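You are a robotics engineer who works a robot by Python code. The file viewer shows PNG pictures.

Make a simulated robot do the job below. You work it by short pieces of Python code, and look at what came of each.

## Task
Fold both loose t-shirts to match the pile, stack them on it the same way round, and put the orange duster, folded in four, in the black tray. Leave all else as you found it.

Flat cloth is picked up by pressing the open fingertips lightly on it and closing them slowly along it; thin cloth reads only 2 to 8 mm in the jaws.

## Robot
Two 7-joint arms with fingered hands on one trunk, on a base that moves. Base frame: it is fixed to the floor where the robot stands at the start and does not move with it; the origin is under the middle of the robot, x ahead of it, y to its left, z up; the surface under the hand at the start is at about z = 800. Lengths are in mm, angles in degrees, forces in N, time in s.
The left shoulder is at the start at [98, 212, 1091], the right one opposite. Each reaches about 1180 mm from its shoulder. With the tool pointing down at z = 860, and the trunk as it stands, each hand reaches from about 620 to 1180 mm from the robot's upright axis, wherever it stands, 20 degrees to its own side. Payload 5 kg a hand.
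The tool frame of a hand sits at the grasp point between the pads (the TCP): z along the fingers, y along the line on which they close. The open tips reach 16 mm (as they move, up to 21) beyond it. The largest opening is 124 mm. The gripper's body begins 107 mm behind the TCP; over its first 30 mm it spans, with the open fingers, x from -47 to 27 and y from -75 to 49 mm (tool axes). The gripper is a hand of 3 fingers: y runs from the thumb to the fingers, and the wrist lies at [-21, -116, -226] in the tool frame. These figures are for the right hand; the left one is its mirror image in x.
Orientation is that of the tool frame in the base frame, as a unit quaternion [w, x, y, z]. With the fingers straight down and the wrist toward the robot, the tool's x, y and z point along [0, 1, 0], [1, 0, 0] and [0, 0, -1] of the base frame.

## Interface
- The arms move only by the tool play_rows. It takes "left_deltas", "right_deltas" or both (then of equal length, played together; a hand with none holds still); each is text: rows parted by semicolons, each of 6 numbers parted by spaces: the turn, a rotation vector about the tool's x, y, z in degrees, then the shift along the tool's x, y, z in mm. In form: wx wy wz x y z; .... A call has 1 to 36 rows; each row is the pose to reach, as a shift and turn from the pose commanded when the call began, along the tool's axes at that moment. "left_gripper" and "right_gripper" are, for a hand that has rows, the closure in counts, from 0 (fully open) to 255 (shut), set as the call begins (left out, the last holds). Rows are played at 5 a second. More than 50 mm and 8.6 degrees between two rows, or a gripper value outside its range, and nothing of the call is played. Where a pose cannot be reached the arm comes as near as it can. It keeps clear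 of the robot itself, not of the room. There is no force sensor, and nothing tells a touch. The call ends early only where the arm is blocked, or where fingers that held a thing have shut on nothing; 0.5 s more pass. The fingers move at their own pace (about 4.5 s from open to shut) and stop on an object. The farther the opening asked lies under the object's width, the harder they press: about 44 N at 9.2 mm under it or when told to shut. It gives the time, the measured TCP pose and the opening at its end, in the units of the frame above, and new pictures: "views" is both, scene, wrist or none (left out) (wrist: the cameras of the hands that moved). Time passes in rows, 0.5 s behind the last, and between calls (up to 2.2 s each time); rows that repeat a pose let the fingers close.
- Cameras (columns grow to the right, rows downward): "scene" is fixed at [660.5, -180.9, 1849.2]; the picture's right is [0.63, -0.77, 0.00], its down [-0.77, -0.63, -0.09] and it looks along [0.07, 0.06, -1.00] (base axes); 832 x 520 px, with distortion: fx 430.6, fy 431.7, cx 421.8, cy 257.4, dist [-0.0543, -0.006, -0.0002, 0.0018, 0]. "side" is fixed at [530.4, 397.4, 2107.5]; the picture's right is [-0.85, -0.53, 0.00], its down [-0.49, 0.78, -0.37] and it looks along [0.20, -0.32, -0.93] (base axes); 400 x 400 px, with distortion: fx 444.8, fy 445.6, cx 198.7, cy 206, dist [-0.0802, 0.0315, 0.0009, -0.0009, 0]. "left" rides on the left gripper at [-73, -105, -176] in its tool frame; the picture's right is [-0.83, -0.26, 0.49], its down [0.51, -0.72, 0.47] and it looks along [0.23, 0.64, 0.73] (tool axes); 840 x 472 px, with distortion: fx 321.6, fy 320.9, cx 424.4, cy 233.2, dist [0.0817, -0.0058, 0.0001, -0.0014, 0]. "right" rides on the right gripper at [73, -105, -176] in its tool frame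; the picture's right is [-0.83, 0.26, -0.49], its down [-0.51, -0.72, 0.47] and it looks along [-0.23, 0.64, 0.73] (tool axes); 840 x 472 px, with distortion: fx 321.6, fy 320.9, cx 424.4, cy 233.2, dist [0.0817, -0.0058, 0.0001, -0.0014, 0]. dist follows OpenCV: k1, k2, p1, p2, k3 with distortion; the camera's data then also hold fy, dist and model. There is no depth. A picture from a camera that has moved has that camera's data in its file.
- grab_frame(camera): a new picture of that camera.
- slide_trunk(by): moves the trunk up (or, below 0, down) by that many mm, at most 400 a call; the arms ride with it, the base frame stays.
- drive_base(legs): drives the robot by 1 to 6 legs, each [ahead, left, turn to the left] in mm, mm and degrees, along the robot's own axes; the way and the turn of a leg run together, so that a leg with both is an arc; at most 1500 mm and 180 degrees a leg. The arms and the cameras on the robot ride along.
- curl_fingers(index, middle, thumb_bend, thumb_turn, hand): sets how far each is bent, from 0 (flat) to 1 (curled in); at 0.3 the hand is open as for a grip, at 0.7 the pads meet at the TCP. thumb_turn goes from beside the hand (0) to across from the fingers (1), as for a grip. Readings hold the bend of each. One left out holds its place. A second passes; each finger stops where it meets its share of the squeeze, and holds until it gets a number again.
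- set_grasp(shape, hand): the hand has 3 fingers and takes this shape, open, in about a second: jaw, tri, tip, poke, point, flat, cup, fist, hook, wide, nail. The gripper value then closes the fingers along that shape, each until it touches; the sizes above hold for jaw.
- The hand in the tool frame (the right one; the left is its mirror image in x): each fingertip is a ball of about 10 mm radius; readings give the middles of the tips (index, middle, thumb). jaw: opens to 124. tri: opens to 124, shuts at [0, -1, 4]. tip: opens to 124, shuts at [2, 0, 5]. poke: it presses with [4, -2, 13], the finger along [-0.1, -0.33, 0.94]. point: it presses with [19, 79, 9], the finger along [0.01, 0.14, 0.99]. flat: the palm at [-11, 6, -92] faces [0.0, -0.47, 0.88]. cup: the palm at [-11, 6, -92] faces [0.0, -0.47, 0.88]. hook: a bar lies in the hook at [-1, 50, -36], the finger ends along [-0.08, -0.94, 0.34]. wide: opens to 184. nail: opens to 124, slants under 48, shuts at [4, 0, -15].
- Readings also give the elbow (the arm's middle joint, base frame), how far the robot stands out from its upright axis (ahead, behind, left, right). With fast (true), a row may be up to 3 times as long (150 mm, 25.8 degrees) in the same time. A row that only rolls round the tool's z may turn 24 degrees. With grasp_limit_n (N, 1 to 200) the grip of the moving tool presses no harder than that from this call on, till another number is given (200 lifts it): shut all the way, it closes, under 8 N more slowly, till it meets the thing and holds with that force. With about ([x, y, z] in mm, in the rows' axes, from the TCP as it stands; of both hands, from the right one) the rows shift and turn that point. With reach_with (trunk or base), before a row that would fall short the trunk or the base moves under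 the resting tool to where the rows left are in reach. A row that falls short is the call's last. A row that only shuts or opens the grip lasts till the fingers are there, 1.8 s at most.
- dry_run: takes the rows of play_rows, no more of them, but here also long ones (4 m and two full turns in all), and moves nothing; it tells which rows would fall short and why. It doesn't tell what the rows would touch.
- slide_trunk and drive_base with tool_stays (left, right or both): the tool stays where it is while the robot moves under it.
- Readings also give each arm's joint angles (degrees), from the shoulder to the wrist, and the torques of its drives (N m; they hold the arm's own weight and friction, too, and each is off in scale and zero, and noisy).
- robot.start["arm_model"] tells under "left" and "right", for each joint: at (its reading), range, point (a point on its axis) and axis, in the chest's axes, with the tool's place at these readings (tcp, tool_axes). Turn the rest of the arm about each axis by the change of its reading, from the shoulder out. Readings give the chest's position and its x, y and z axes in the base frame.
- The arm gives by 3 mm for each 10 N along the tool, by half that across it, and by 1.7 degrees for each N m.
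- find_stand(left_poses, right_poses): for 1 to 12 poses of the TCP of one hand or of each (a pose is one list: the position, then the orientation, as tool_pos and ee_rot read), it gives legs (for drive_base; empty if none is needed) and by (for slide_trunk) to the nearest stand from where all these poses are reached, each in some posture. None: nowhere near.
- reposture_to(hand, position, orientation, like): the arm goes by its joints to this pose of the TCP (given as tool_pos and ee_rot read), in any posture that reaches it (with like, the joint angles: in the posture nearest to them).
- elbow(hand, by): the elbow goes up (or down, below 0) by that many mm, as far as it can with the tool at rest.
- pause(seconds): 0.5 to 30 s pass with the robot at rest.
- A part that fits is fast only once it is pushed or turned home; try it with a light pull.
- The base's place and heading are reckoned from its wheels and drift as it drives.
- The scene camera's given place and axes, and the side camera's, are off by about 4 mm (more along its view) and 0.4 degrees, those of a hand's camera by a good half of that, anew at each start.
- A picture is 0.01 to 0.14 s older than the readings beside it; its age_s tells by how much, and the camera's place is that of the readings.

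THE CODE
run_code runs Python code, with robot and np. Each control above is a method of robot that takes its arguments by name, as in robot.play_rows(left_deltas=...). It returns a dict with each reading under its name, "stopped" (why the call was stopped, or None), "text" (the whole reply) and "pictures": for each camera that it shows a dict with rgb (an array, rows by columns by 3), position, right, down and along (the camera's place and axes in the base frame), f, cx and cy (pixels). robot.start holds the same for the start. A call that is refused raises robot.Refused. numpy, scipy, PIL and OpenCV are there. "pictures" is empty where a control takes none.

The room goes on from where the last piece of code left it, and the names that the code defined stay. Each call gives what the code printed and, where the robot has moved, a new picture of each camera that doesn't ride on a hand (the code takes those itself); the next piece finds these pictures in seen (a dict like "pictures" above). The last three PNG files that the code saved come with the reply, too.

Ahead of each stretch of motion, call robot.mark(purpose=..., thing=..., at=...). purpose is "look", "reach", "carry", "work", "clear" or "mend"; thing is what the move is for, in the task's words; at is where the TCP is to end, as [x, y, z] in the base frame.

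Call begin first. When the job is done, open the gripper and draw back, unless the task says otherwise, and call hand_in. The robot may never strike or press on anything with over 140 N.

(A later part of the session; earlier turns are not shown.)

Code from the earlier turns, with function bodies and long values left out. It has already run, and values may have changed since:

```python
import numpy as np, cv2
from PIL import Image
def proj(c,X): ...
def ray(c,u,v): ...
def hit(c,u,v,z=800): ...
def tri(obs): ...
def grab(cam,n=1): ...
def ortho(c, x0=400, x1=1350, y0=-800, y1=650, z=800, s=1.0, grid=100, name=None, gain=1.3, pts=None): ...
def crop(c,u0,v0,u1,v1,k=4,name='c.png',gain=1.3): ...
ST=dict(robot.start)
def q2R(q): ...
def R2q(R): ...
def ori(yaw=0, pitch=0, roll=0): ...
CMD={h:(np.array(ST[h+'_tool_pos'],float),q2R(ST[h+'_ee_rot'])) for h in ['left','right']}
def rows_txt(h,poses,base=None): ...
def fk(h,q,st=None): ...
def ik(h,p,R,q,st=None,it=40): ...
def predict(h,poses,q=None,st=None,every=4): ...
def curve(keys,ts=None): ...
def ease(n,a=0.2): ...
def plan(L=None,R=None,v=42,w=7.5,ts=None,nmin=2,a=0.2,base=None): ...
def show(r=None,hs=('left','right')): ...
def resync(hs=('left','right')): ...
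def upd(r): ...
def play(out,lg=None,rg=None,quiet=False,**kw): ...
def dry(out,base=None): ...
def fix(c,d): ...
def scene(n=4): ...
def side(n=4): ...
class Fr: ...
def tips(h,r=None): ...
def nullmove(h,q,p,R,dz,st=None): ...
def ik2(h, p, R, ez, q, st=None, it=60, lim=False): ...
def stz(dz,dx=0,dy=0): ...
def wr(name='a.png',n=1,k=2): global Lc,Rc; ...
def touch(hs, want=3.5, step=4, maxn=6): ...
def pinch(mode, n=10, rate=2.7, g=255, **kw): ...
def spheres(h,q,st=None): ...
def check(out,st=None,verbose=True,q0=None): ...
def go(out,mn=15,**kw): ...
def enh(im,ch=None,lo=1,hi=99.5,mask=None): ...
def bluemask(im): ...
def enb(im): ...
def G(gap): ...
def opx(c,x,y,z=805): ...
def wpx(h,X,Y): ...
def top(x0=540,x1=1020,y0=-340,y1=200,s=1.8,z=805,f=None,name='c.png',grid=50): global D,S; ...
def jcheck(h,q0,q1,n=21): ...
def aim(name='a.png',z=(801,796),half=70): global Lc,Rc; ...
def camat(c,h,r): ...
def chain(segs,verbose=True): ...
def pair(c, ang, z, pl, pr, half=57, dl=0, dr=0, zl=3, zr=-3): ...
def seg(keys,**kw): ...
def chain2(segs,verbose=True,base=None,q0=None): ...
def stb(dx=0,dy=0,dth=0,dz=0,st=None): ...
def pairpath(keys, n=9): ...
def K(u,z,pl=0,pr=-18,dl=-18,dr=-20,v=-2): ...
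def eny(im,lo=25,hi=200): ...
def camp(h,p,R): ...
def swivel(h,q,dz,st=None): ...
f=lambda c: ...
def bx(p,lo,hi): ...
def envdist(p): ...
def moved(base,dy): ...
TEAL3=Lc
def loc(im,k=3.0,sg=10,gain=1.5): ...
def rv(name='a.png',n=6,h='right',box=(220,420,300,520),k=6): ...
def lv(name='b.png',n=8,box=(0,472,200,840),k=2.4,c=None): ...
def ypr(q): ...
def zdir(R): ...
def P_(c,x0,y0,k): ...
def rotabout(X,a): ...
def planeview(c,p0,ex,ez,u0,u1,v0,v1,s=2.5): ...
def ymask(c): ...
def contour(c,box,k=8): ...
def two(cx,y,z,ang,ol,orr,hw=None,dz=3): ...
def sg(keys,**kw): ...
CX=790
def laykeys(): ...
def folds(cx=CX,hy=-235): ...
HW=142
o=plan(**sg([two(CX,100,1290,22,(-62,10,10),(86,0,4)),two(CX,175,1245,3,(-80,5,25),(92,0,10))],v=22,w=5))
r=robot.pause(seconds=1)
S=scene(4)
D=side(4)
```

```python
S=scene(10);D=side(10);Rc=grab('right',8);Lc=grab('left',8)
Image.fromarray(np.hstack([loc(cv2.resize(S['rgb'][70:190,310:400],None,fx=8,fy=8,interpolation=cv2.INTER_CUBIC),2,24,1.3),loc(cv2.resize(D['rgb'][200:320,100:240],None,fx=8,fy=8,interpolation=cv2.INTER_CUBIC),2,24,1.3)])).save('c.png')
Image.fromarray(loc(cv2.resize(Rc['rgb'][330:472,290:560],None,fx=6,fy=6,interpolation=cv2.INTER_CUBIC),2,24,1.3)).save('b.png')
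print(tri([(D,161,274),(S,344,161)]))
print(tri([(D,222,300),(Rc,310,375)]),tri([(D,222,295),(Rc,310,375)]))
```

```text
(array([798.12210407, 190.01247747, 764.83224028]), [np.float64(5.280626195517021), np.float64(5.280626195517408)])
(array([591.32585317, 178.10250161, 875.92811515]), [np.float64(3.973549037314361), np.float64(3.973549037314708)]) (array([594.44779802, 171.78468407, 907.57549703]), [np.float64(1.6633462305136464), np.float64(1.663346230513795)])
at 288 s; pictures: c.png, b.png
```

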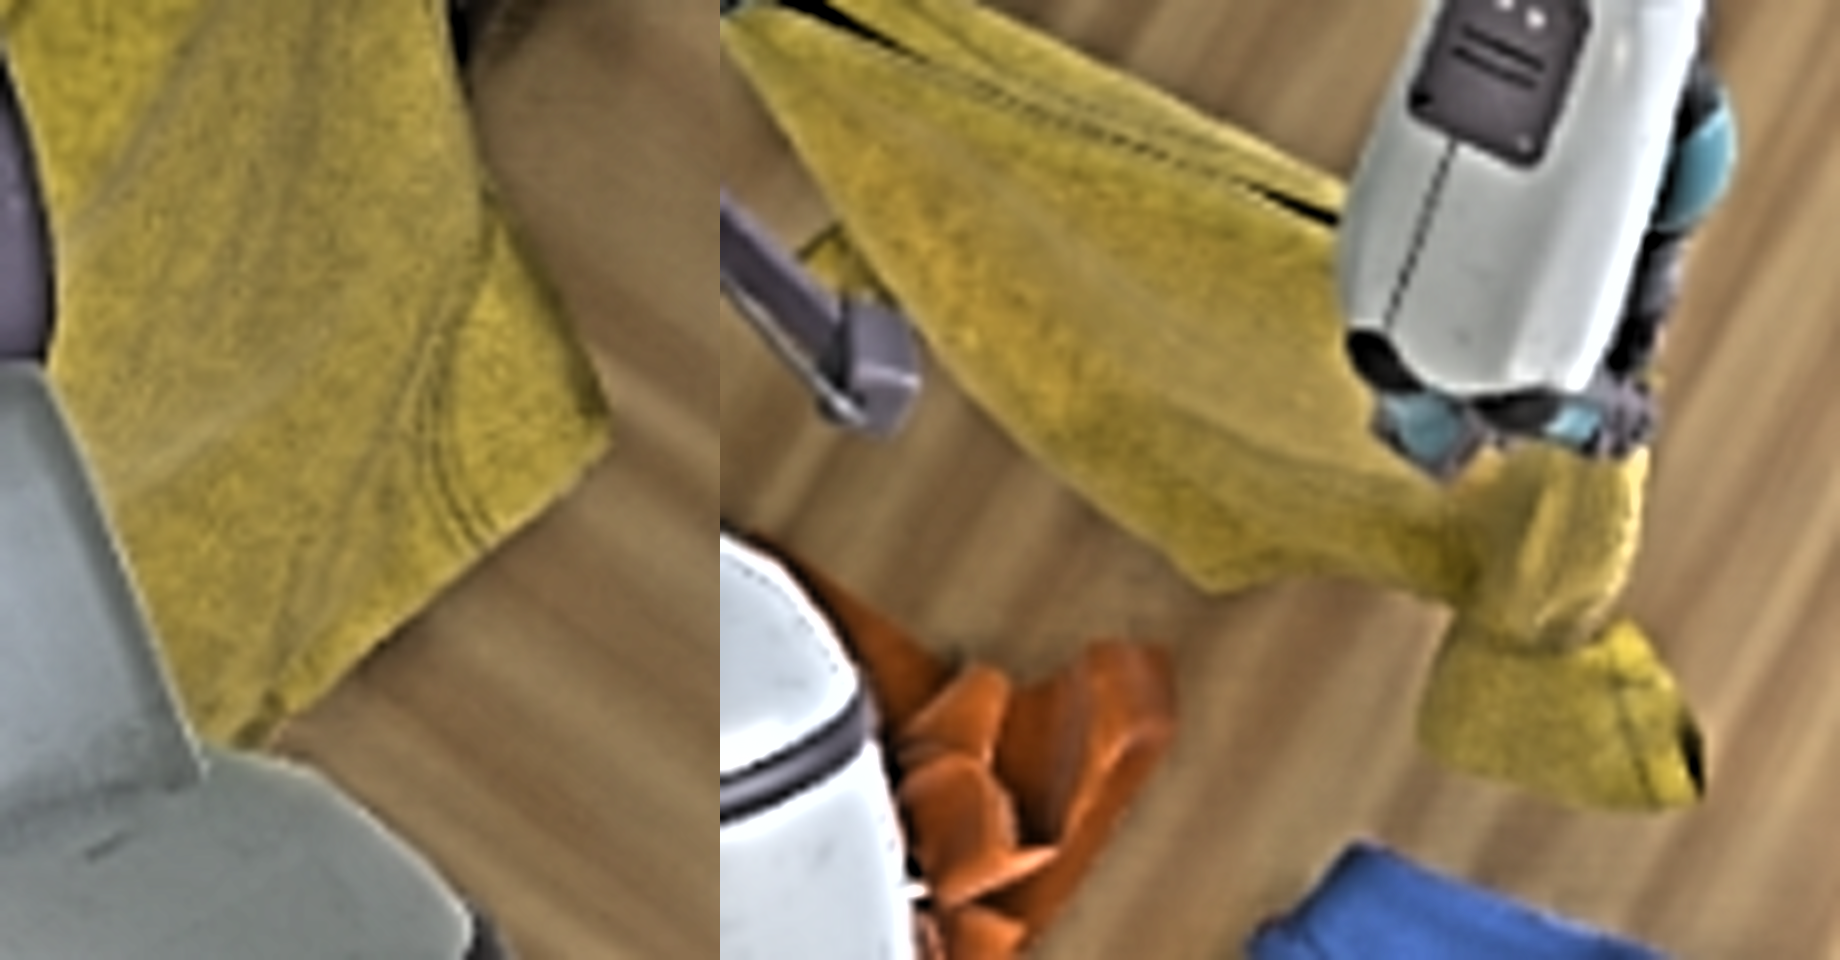

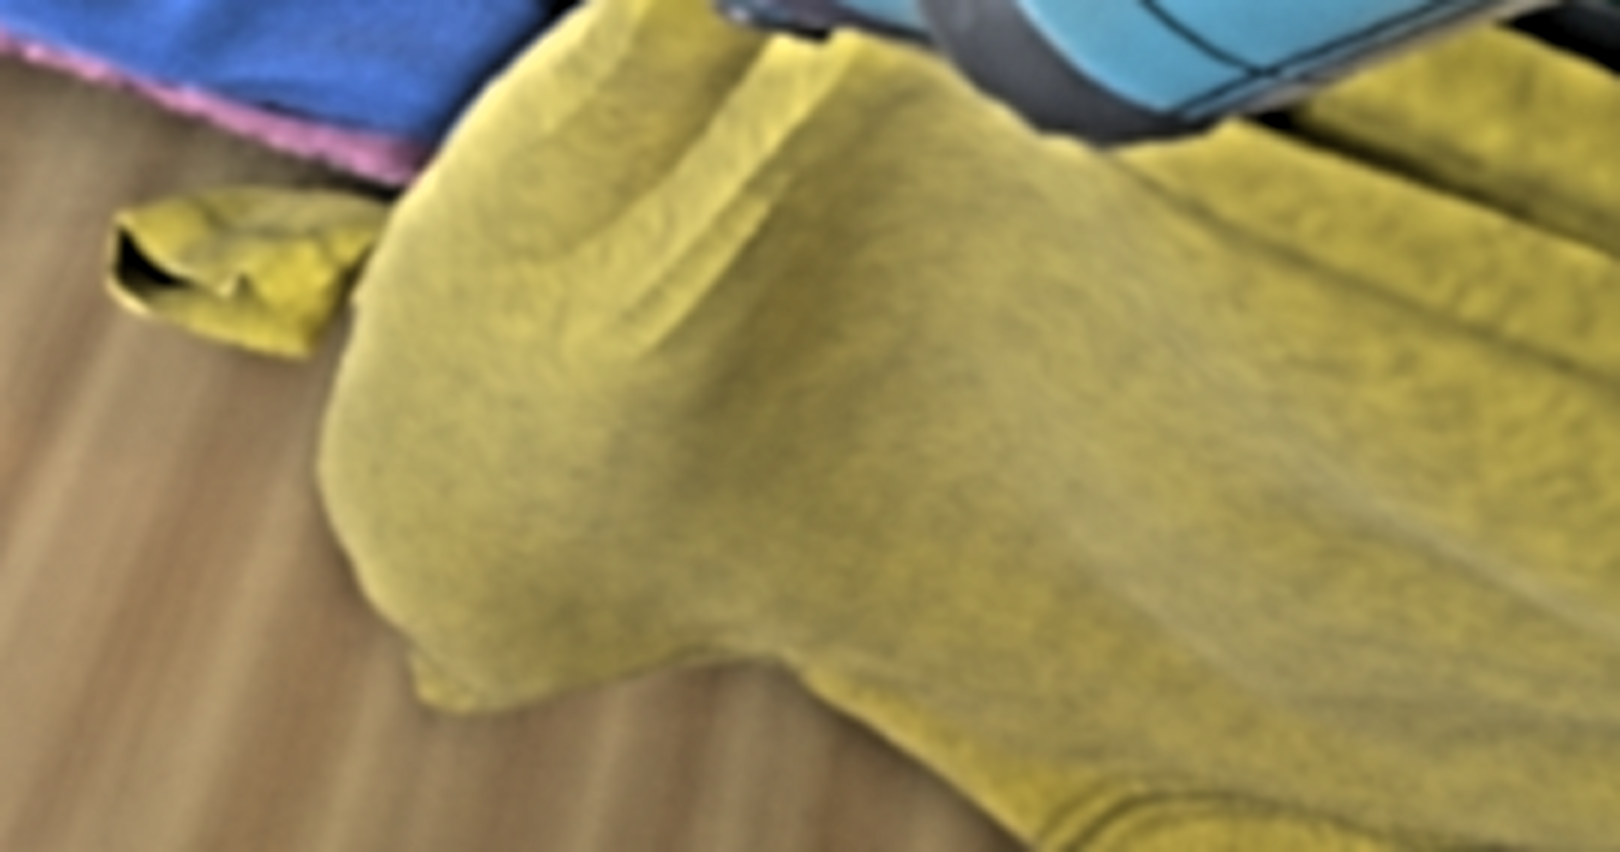

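```python
k1=[two(CX,130,1218,3,(-80,5,25),(92,0,12)),two(CX,40,1125,3,(-80,5,25),(92,0,14)),two(CX,-50,1035,3,(-80,5,27),(92,-2,16))]
k2=[two(CX,-130,952,3,(-80,5,28),(92,-3,17)),two(CX,-215,865,3,(-80,5,30),(92,-5,20)),two(CX,-252,828,3,(-80,5,30),(92,-5,20))]
outs=chain2([sg(k1,v=24),sg(k2,v=24)])
go(outs[0])
S=scene(4);D=side(4)
fy=lambda im:loc(im,1.5,20,1.3)
top(500,1100,-320,280,s=1.5,z=803,f=fy,name='c.png')
Lc=lv('a.png',n=3,box=(100,472,200,840),k=2.2); Rc=rv('b.png',n=3,box=(100,472,0,640),k=2.2)
```

```text
clear: [('Lcam-Rpalm', (62, 15)), ('left palm-towelG', (69, 2)), ('left palm-rail', (84, 5)), ('right jlim6', (85, 15)), ('left palm-towelW', (86, 9))]
  end left [105.  20. -71.  78.  64. -54. -22.] elb [ 600.  446. 1155.]
  end right [ 98.  43. -62.  94. 114. -94. -43.] elb [ 370. -391. 1139.]
clear: [('Lcam-Rpalm', (48, 10)), ('left jlim2', (64, 14)), ('right jlim6', (77, 11)), ('Lpalm-Rpalm', (81, 14)), ('right palm-table', (83, 14))]
  end left [ 96.  -7. -78.  43.  53. -35. -24.] elb [ 555.  225. 1081.]
  end right [ 88.  49. -67.  74. 107. -96. -72.] elb [ 313. -416. 1089.]
clear: [('Lcam-Rpalm', (62, 15)), ('left palm-towelG', (69, 2)), ('left palm-rail', (84, 5)), ('right jlim6', (85, 15)), ('left palm-towelW', (86, 9))]
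  end left [105.  20. -71.  78.  64. -54. -22.] elb [ 600.  446. 1155.]
  end right [ 98.  43. -62.  94. 114. -94. -43.] elb [ 370. -391. 1139.]
t 291.4 rows 16
left pos [ 932.3  -43.4 1037.1] err [ 0.5 -0.8 -0.9] rerr [ 0.1 -0.4  0.1] gap 0.0 elb [ 600.  444. 1153.]
   tips [[-9.1, 1.9, 4.1], [16.1, 0.3, 4.4], [4.9, -2.8, 0.9]] z [1029.5 1040.4 1038.3] q [104.  20. -70.  78.  64. -54. -23.] tq [46.28, 3.32, 17.97, 8.24, -0.36, 1.4, 0.09]
right pos [ 648.8  -57.6 1031.1] err [ 0.6 -0.2 -0.9] rerr [-0.2 -0.1  0.3] gap 0.0 elb [ 370. -391. 1136.]
   tips [[8.8, 2.6, 4.9], [-15.8, 0.4, 5.7], [0.3, -9.7, 4.3]] z [1028.7 1021.3 1027.4] q [ 98.  43. -62.  94. 114. -94. -43.] tq [41.71, 2.9, 14.02, 1.28, 1.44, 0.11, 0.09]
at 292 s; pictures: scene, side, c.png, a.png, b.png
```

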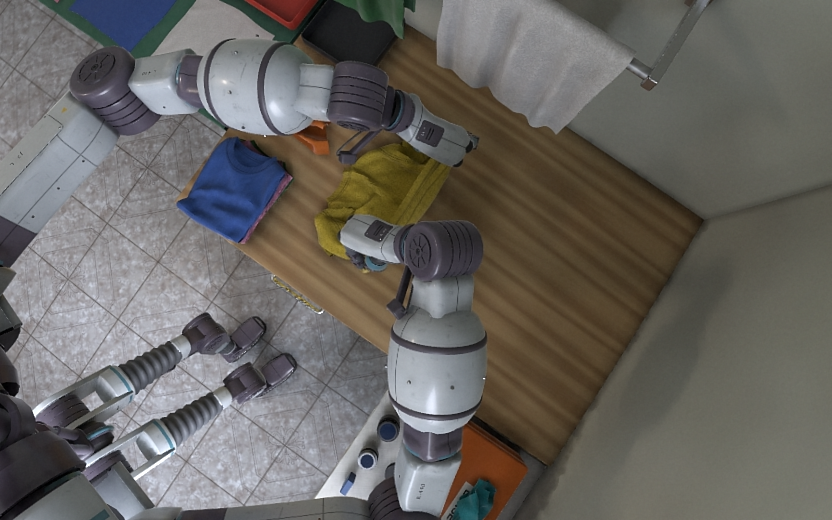

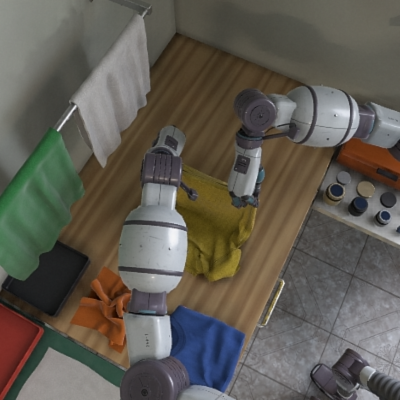

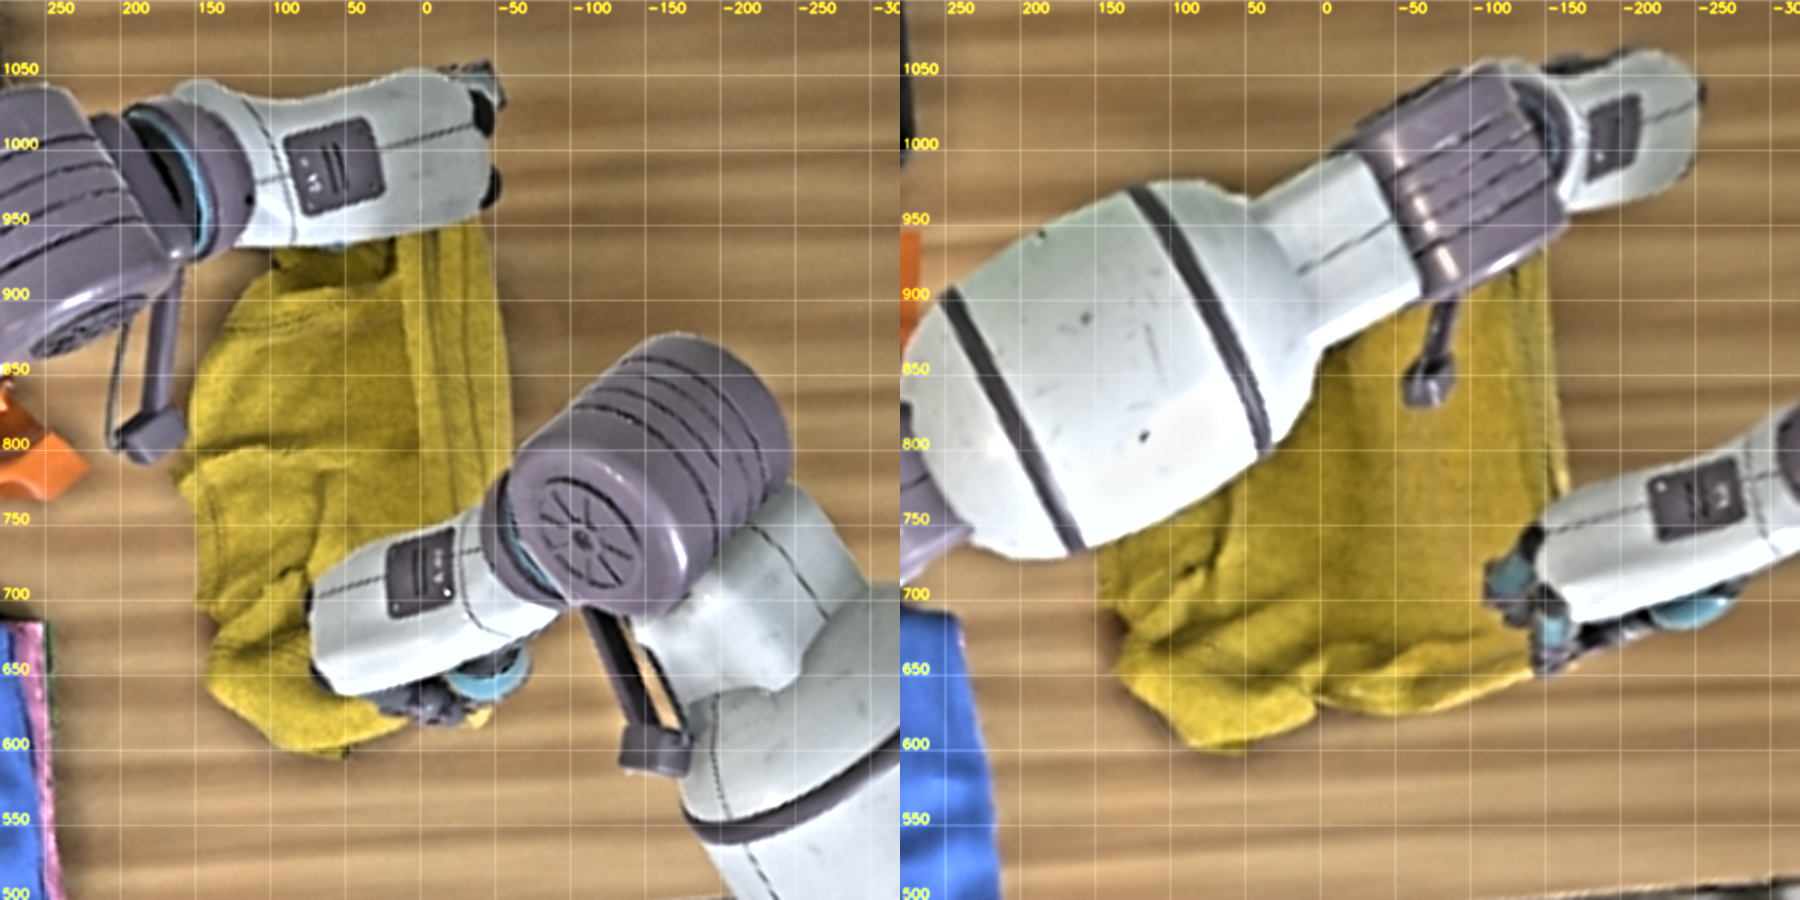

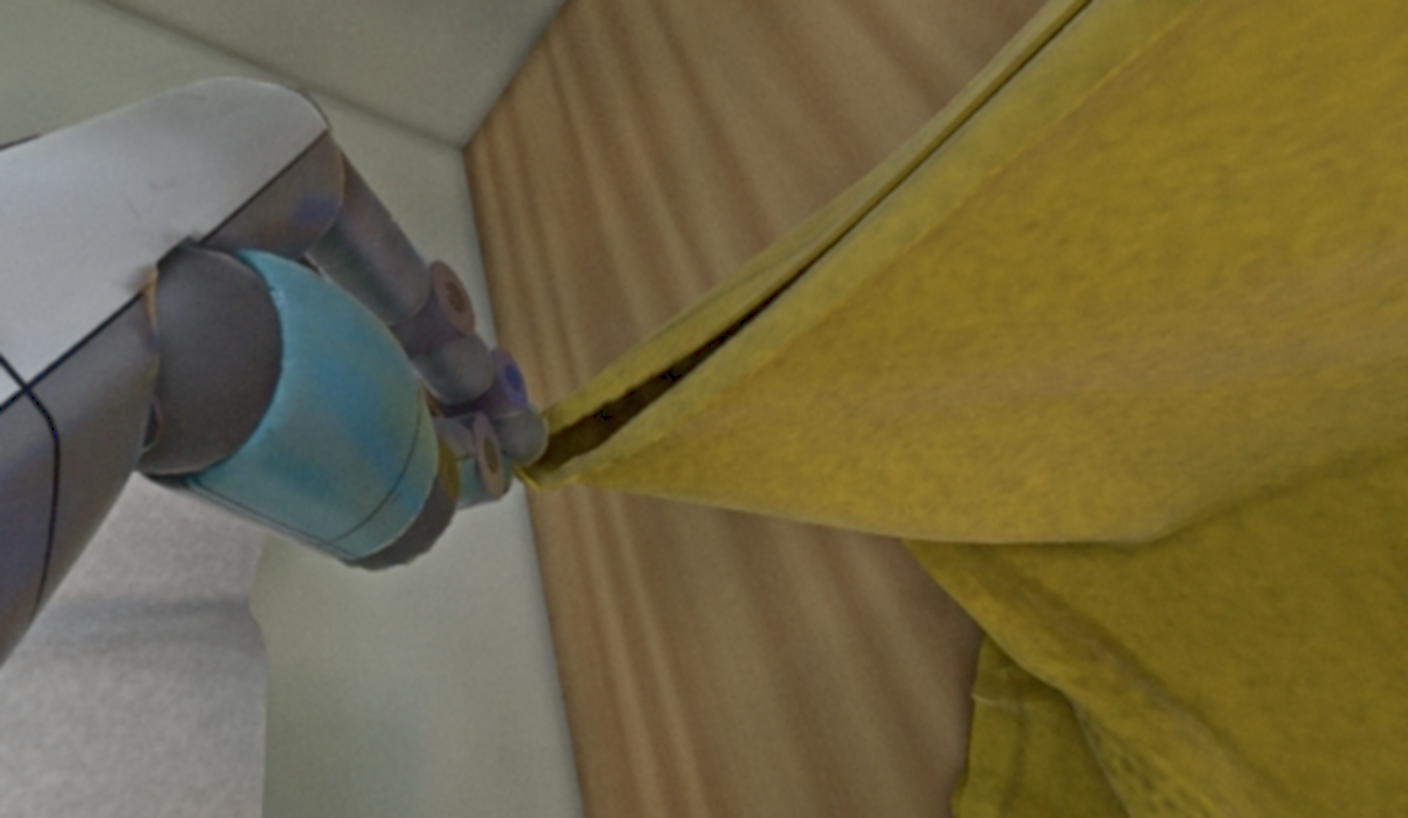

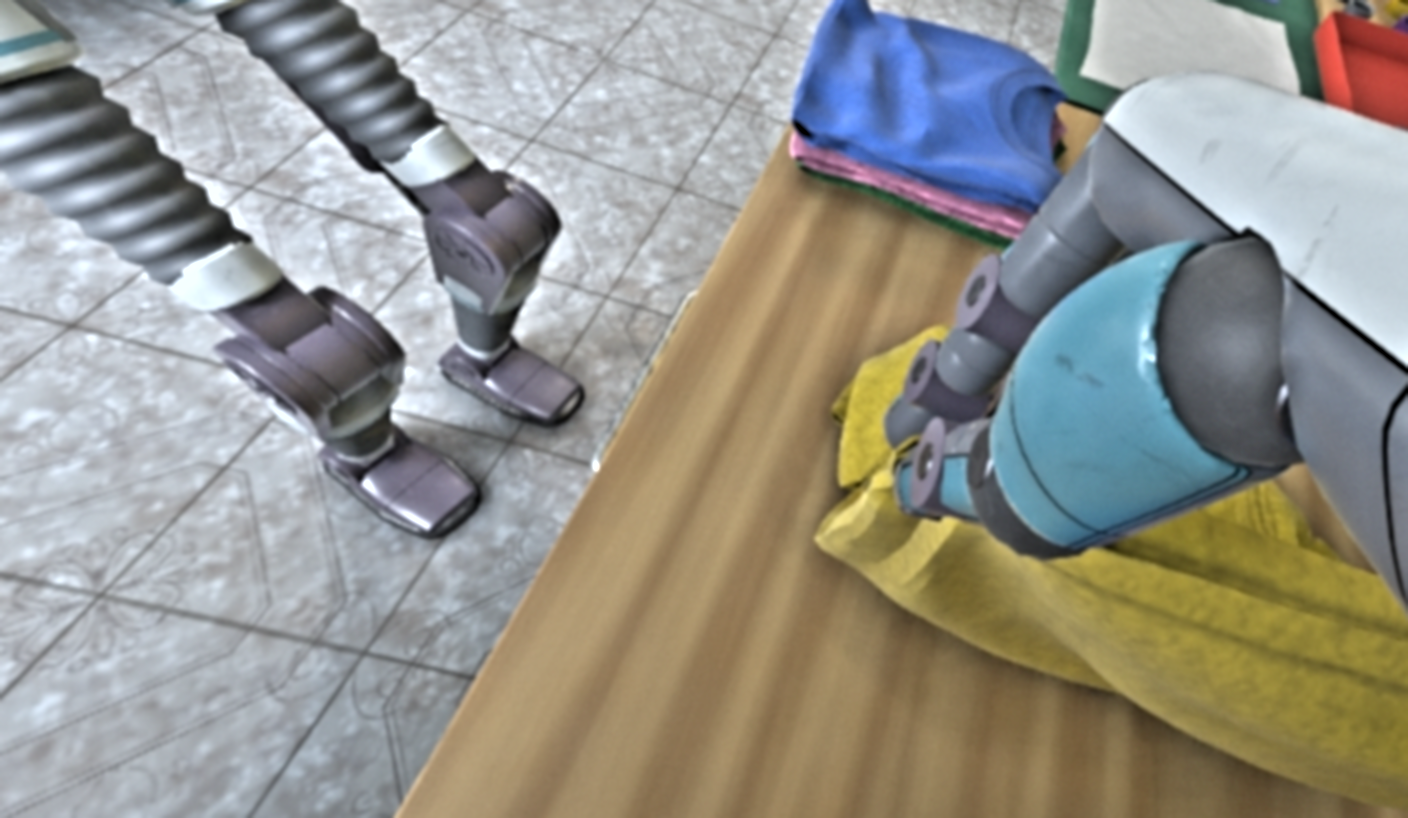

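```python
S=scene(16);D=side(16)
fy=lambda im:loc(im,2.5,20,1.3)
Image.fromarray(np.hstack([fy(ortho(c,570,980,-30,210,z=810,s=3,grid=50,gain=1)) for c in (S,D)])).save('c.png')
```

```text
at 292 s; pictures: c.png
```

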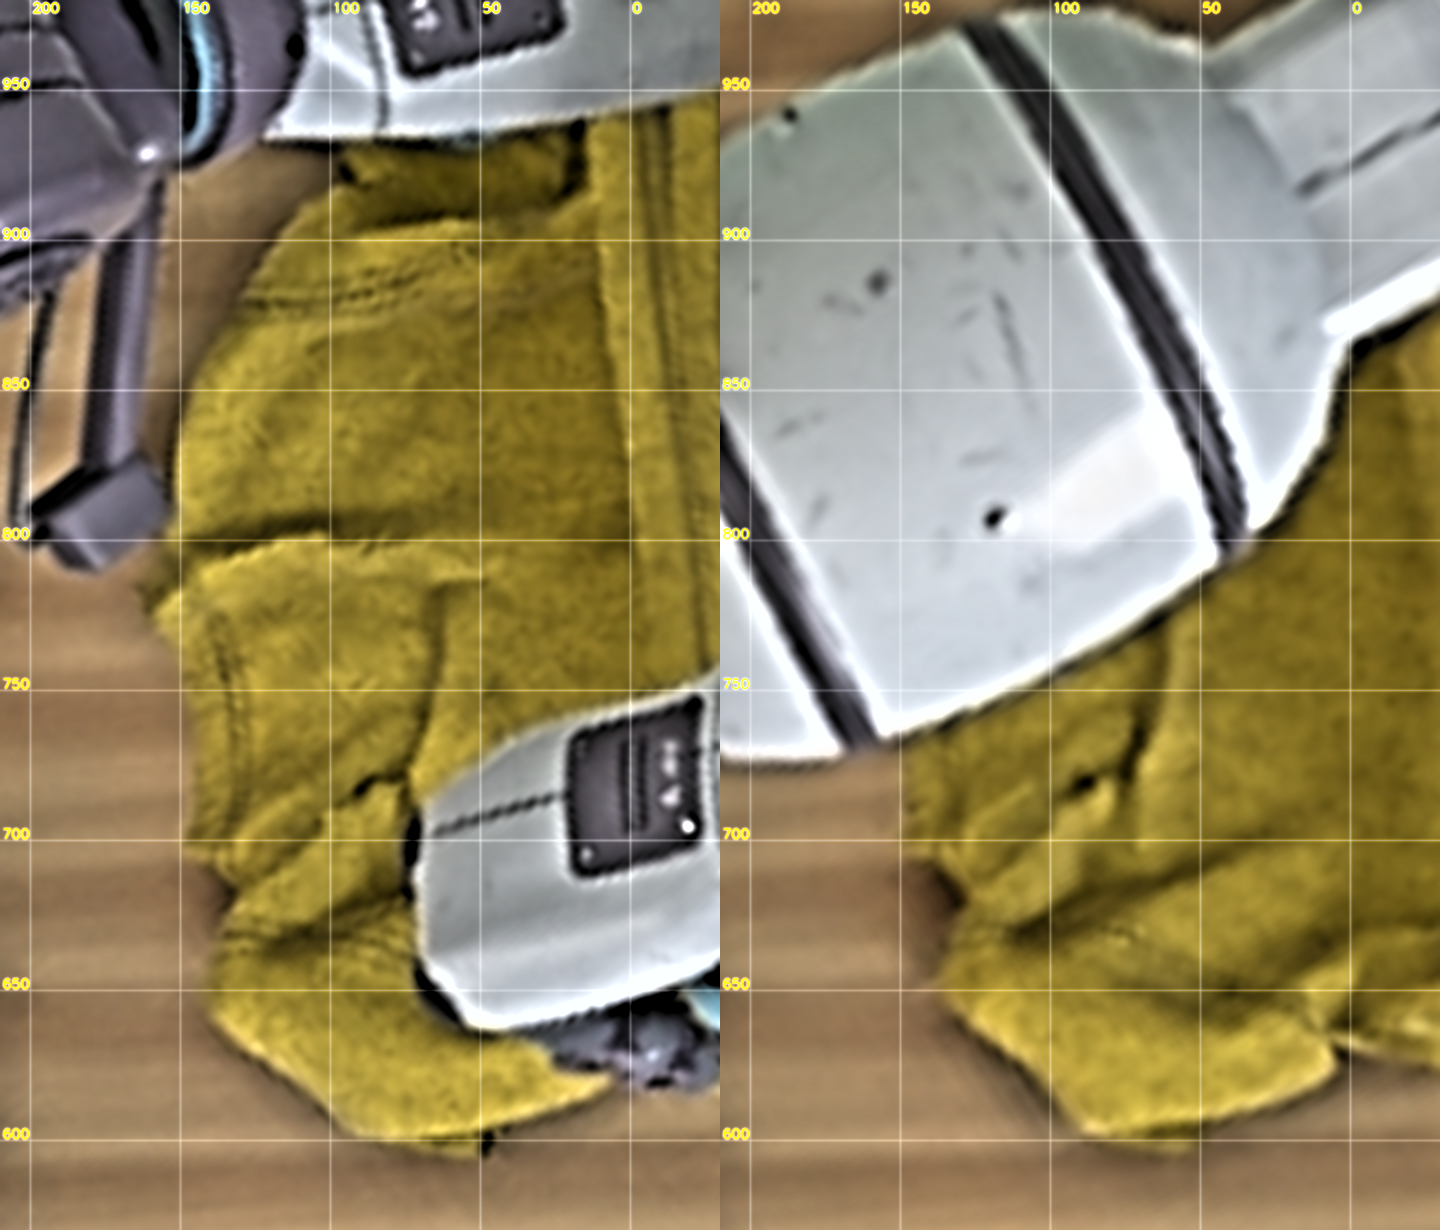

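```python
k2=[two(CX,-135,950,3,(-80,5,28),(92,-3,17)),two(CX,-220,863,3,(-80,5,30),(92,-5,20)),two(CX,-258,823,3,(-80,3,30),(92,-3,20))]
go(plan(**sg(k2,v=24)))
S=scene(8);D=side(8)
top(520,1070,-330,220,s=1.6,z=803,f=fy,name='c.png')
Lc=lv('a.png',n=3,box=(150,472,300,840),k=2.4); Rc=rv('b.png',n=3,box=(150,472,200,640),k=2.4)
```

```text
clear: [('Lcam-Rpalm', (48, 11)), ('left jlim2', (55, 14)), ('right jlim6', (75, 14)), ('right palm-table', (78, 14)), ('Lpalm-Rpalm', (81, 12))]
  end left [ 97.  -9. -78.  39.  54. -36. -27.] elb [ 550.  206. 1086.]
  end right [ 87.  49. -66.  72. 108. -96. -74.] elb [ 312. -415. 1084.]
t 295.6 rows 15
left pos [ 931.7 -250.5  824.9] err [-0.1  0.1 -1.1] rerr [-0.3 -0.1  0. ] gap 0.0 elb [ 556.  208. 1103.]
   tips [[-9.1, 1.9, 4.1], [16.1, 0.3, 4.4], [4.9, -2.8, 0.9]] z [816.9 829.1 826.4] q [ 99.  -9. -86.  39.  60. -33. -24.] tq [47.25, -1.99, 12.71, 7.38, -0.42, 1.33, 0.22]
right pos [ 649.  -265.2  819.2] err [ 0.8  0.2 -0.8] rerr [ 0.  -0.1  0.1] gap 0.0 elb [ 312. -415. 1084.]
   tips [[8.8, 2.6, 4.9], [-15.8, 0.4, 5.7], [0.3, -9.7, 4.3]] z [817.4 808.5 815.8] q [ 87.  49. -66.  72. 108. -96. -74.] tq [40.39, 9.63, 13.43, 1.76, 1.28, -0.8, -0.03]
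at 296 s; pictures: scene, side, c.png, a.png, b.png
```

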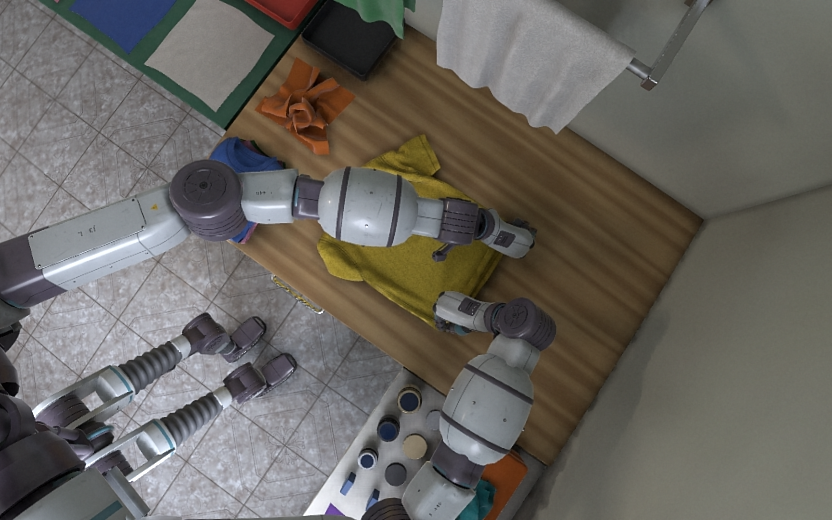

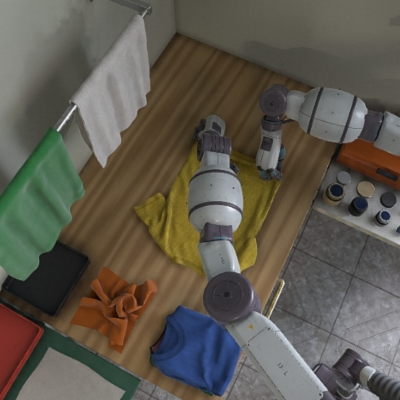

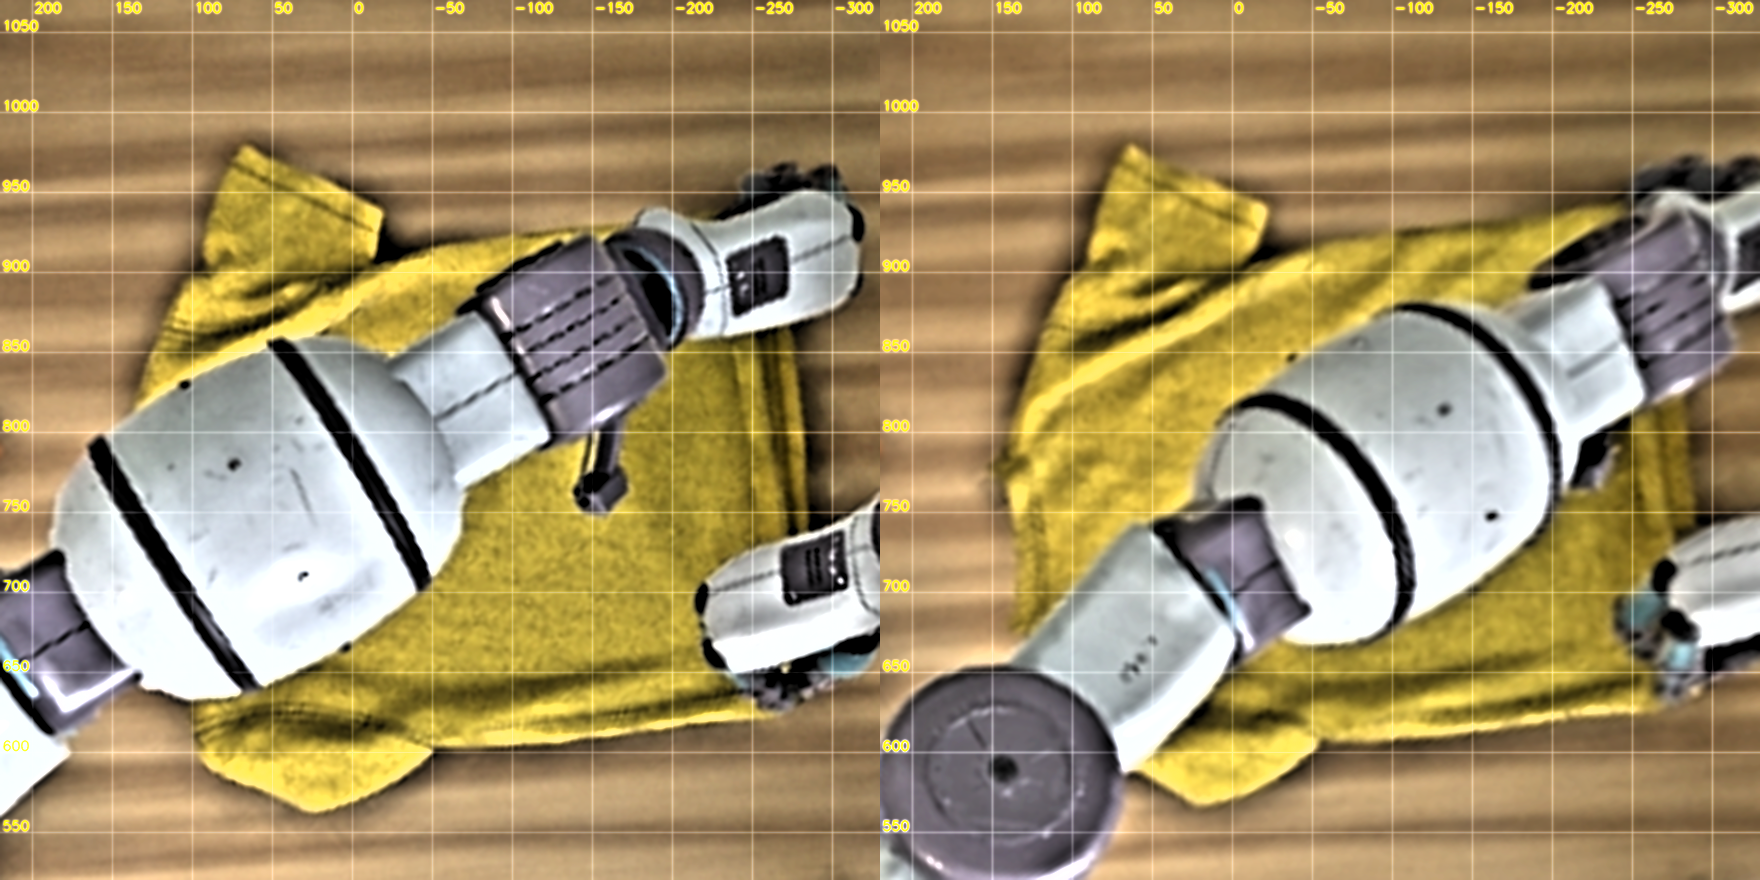

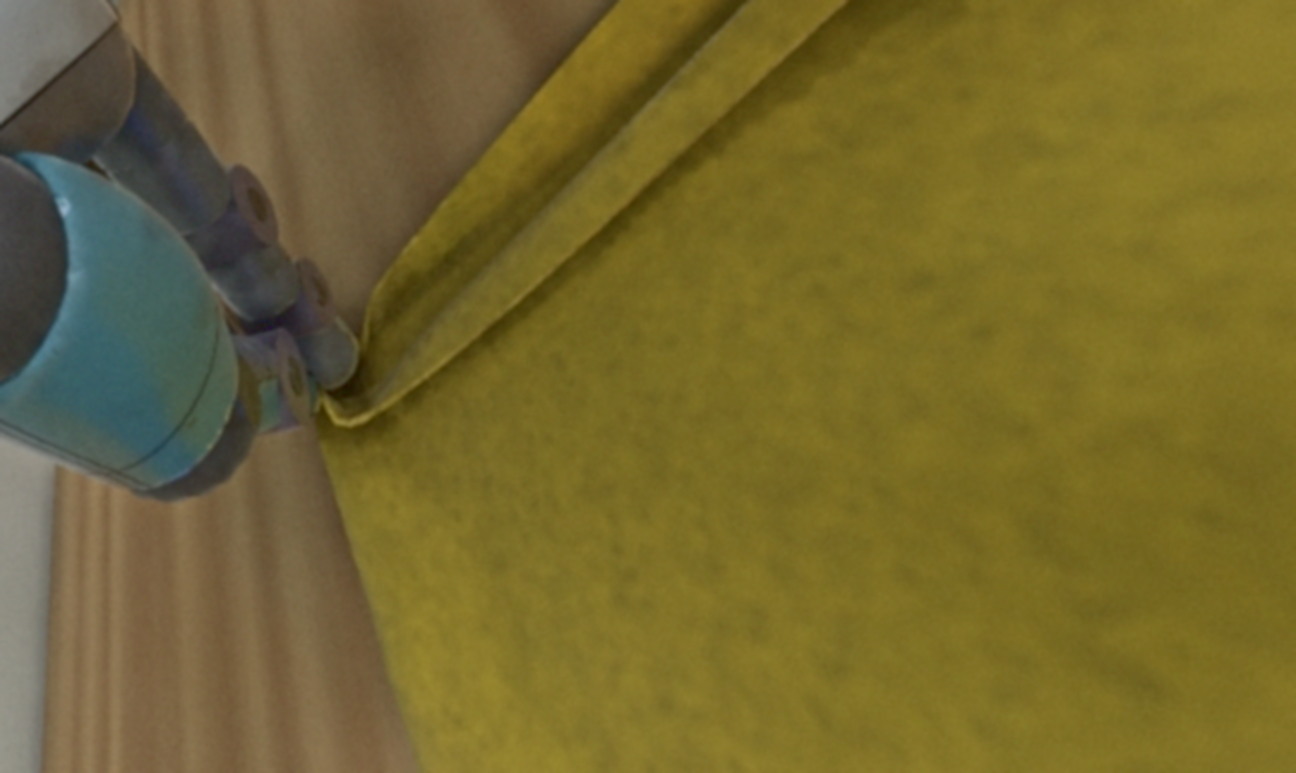

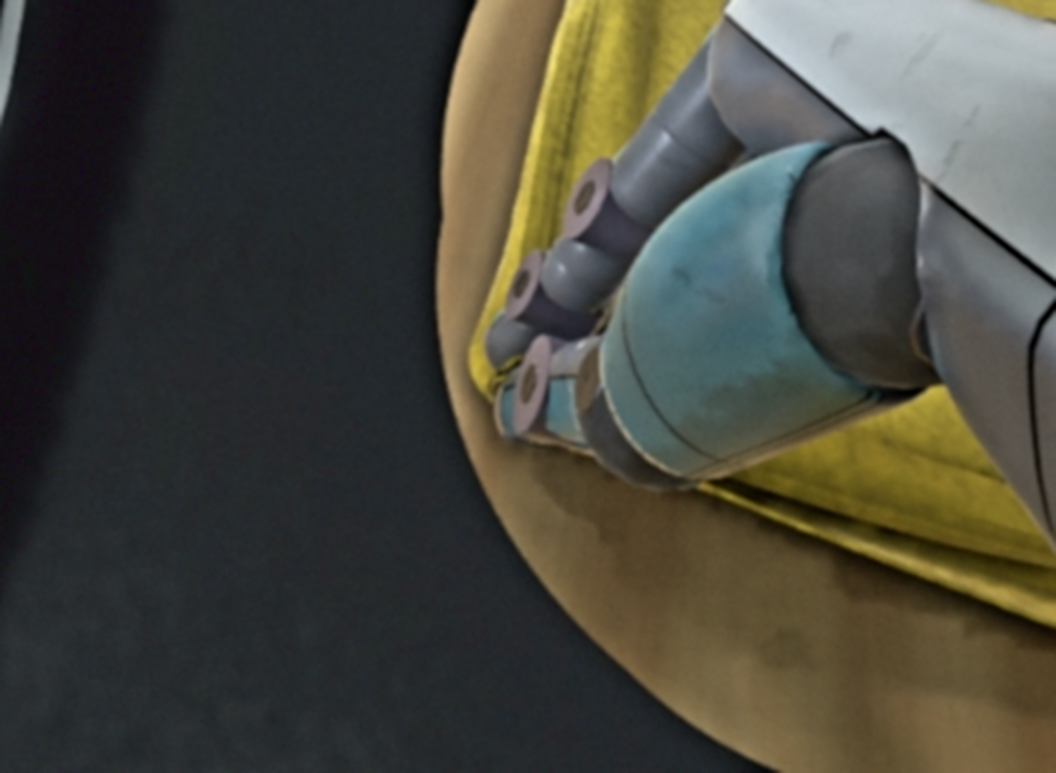

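```python
robot.mark(purpose='clear',thing='yellow t-shirt',at=[790,-268,860])
(pl,RL),(pr,RR)=CMD['left'],CMD['right']
o={'left':[(pl+np.array([3,-10,1])*min(1,(i+1)/5),RL) for i in range(6)],'right':[(pr+np.array([-10,-10,2])*min(1,(i+1)/5),RR) for i in range(6)]}
play(o,lg=G(28),rg=G(28),quiet=True)
robot.mark(purpose='reach',thing='sleeves of the yellow t-shirt',at=[950,40,880])
(pl,RL),(pr,RR)=CMD['left'],CMD['right']
o=plan(L=[(pl+[0,-6,45],RL),(np.array([925,-100,915.]),ori(-50,3,18)),(np.array([935,45,905.]),ori(-20,8,0))],R=[(pr+[-3,-5,45],ori(88,-3,15)),(np.array([610,-140,905.]),ori(55,0,8)),(np.array([575,-20,905.]),ori(15,0,0))],v=32,w=7)
go(o)
S=scene(8);D=side(8)
fy=lambda im:loc(im,1.8,20,1.3)
top(520,1070,-330,220,s=1.6,z=803,f=fy,name='c.png')
Lc=lv('a.png',n=3,box=(100,472,300,840),k=2.4); Rc=rv('b.png',n=3,box=(100,472,100,640),k=2.4)
```

```text
clear: [('right elbow-red', (-14, 11)), ('right elbow-rrail', (31, 11)), ('right jlim4', (35, 19)), ('left jlim2', (47, 0)), ('Lcam-Rpalm', (57, 0))]
  end left [ 97.  26. -76.  83.  38. -62.  51.] elb [ 577.  495. 1099.]
  end right [ 80.  57. -65. 135.  43. -74.  51.] elb [ 243. -449. 1078.]
Traceback (most recent call last):
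  File "code122", line 8, in <module>
    go(o)
    ~~^^^
  File "code19", line 40, in go
    if m<mn: raise RuntimeError('not played: clearance %d'%m)
             ^^^^^^^^^^^^^^^^^^^^^^^^^^^^^^^^^^^^^^^^^^^^^^^^
RuntimeError: not played: clearance -14
at 298 s; pictures: scene, side
```

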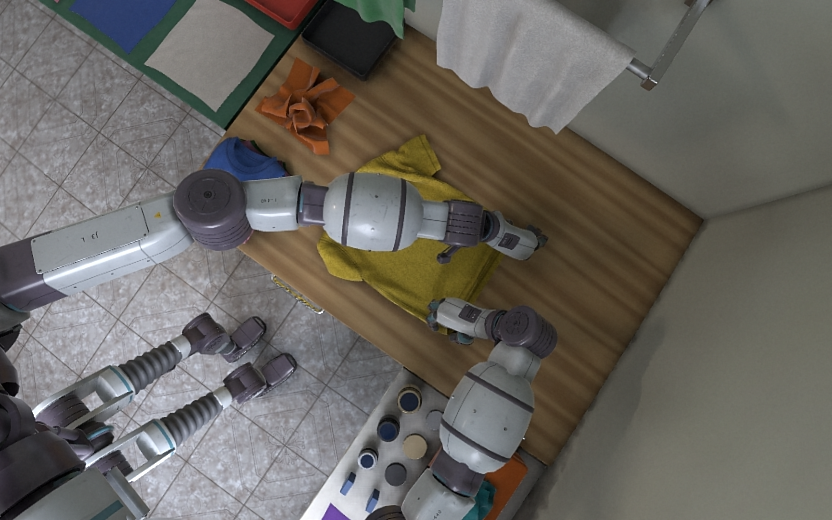

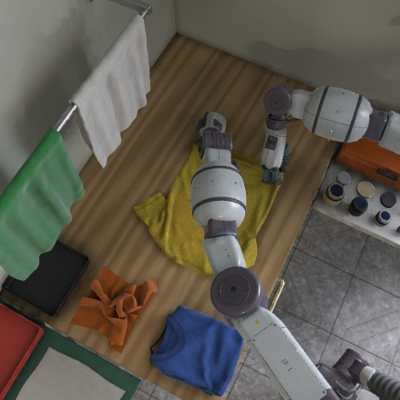

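```python
c=TEAL3
Image.fromarray(np.hstack([loc(cv2.resize(c['rgb'][120:165,470:520],None,fx=14,fy=14,interpolation=cv2.INTER_CUBIC),1,24,1.2),loc(cv2.resize(c['rgb'][0:45,640:715],None,fx=14,fy=14,interpolation=cv2.INTER_CUBIC),1,24,1.2)])).save('a.png')
nW=np.array([-0.07,1,0]); nW/=np.linalg.norm(nW); W0=np.array([549,-661,0.])
def onwall(c,u,v,off=0):
    d=ray(c,u,v); t=((W0+nW*off-c['position'])@nW)/(d@nW); return c['position']+d*t
for nm,w,e in (('far',(485,139),(496.7,136)),('near',(656.7,24),(698,4))):
    P=onwall(c,*w); 
    best=min(((np.linalg.norm(proj(c,P+nW*s)-e),s) for s in range(20,260,2))); print(nm,P.round(),best,(P+nW*best[1]).round())
```

```text
far [ 510. -664. 1281.] (np.float64(8.470391173983401), 120) [ 501. -544. 1281.]
near [ -69. -704. 1285.] (np.float64(11.353486030771553), 130) [ -78. -575. 1285.]
at 298 s; pictures: a.png
```

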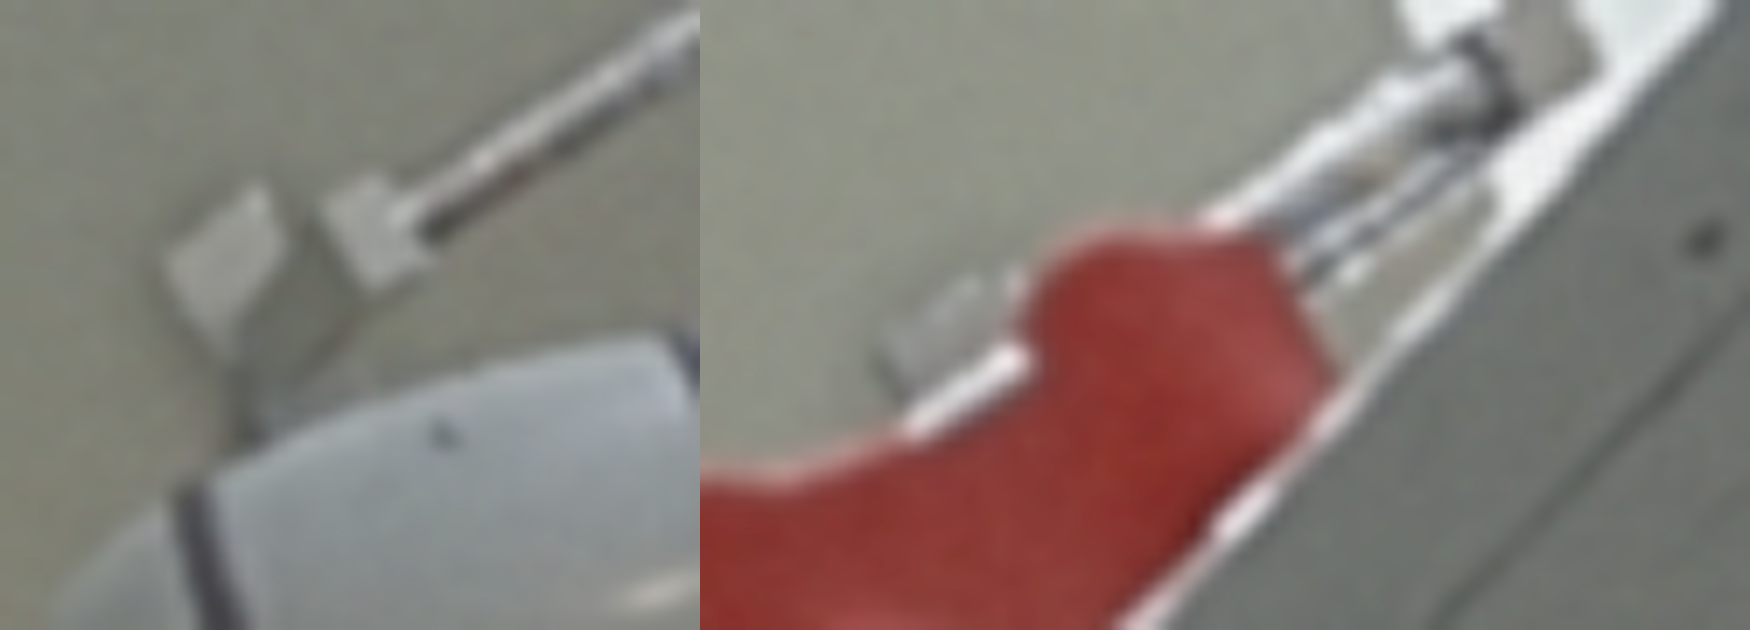

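```python
Lp=[(pl+[0,-6,45],RL),(np.array([925,-100,915.]),ori(-50,3,18)),(np.array([935,45,905.]),ori(-20,8,0))]
for yw,pt in ((45,0),(30,-10),(60,0)):
    o=plan(L=Lp,R=[(pr+[0,-3,45],ori(90,-3,18)),(np.array([635,-110,905.]),ori(85,-3,15)),(np.array([585,15,905.]),ori(yw,pt,0))],v=32,w=7); check(o)
```

```text
clear: [('Lcam-Rpalm', (10, 9)), ('left jlim2', (47, 0)), ('right elbow-red', (55, 21)), ('Lcam-Rwrist', (58, 10)), ('right jlim4', (63, 21))]
  end left [ 97.  26. -75.  83.  38. -62.  51.] elb [ 577.  495. 1099.]
  end right [ 83.  55. -66. 128.  62. -62.  16.] elb [ 264. -442. 1084.]
clear: [('Lcam-Rpalm', (5, 9)), ('left jlim2', (47, 0)), ('Lcam-Rwrist', (48, 12)), ('Lwrist-Rwrist', (51, 10)), ('Lwrist-Rpalm', (52, 10))]
  end left [ 97.  26. -75.  83.  38. -62.  51.] elb [ 577.  495. 1098.]
  end right [ 88.  50. -70. 127.  59. -76.  35.] elb [ 308. -420. 1092.]
clear: [('Lcam-Rpalm', (24, 10)), ('left jlim2', (47, 0)), ('right elbow-red', (60, 19)), ('left palm-towelW', (69, 19)), ('right elbow-rrail', (70, 5))]
  end left [ 97.  26. -76.  83.  38. -62.  51.] elb [ 577.  495. 1099.]
  end right [ 84.  54. -66. 124.  75. -60.  -5.] elb [ 270. -440. 1086.]
at 298 s; pictures: none, as the robot has not moved
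```

```python
def merge(ol,orr,dl=0,dr=0):
    a=[CMD['left']]*dl+ol['left']; b=[CMD['right']]*dr+orr['right']; n=max(len(a),len(b))
    return {'left':a+[a[-1]]*(n-len(a)),'right':b+[b[-1]]*(n-len(b))}
ol=plan(L=Lp,v=36,w=7.5); orr=plan(R=[(pr+[0,-3,45],ori(90,-3,18)),(np.array([630,-120,905.]),ori(85,-3,12)),(np.array([582,5,905.]),ori(50,0,0))],v=30,w=7)
go(merge(ol,orr,0,1))
S=scene(8);D=side(8)
fy=lambda im:loc(im,1.8,20,1.3)
top(520,1070,-330,220,s=1.6,z=803,f=fy,name='c.png')
Lc=lv('a.png',n=3,box=(100,472,300,840),k=2.4); Rc=rv('b.png',n=3,box=(100,472,100,640),k=2.4)
```

```text
clear: [('right elbow-red', (45, 21)), ('left jlim2', (47, 0)), ('Lcam-Rpalm', (55, 0)), ('right jlim4', (67, 21)), ('right elbow-rrail', (68, 6))]
  end left [ 97.  26. -75.  83.  38. -62.  51.] elb [ 577.  495. 1099.]
  end right [ 82.  56. -65. 127.  67. -60.   8.] elb [ 255. -447. 1087.]
t 303.1 rows 22
left pos [934.9  44.4 903.9] err [-0.1 -0.6 -1.1] rerr [ 0.2 -0.   0.3] gap 28.0 elb [ 577.  494. 1099.]
   tips [[-9.0, 22.7, 4.6], [15.6, 22.6, 5.4], [0.1, -25.2, 3.8]] z [902.4 901.6 896.7] q [ 97.  26. -76.  83.  38. -62.  51.] tq [45.11, 4.53, 18.27, 8.6, -1.2, 0.79, 0.23]
right pos [582.7   5.3 905.2] err [0.7 0.3 0.2] rerr [ 0.  -0.3  0.1] gap 28.0 elb [ 256. -447. 1088.]
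   tips [[8.0, 22.9, 5.1], [-15.0, 24.0, 4.7], [-0.7, -24.7, 2.9]] z [900.1 900.6 902.3] q [ 83.  56. -66. 127.  67. -60.   8.] tq [29.4, 8.42, 13.09, 2.78, 0.29, 1.12, 0.11]
at 303 s; pictures: scene, side, c.png, a.png, b.png
```

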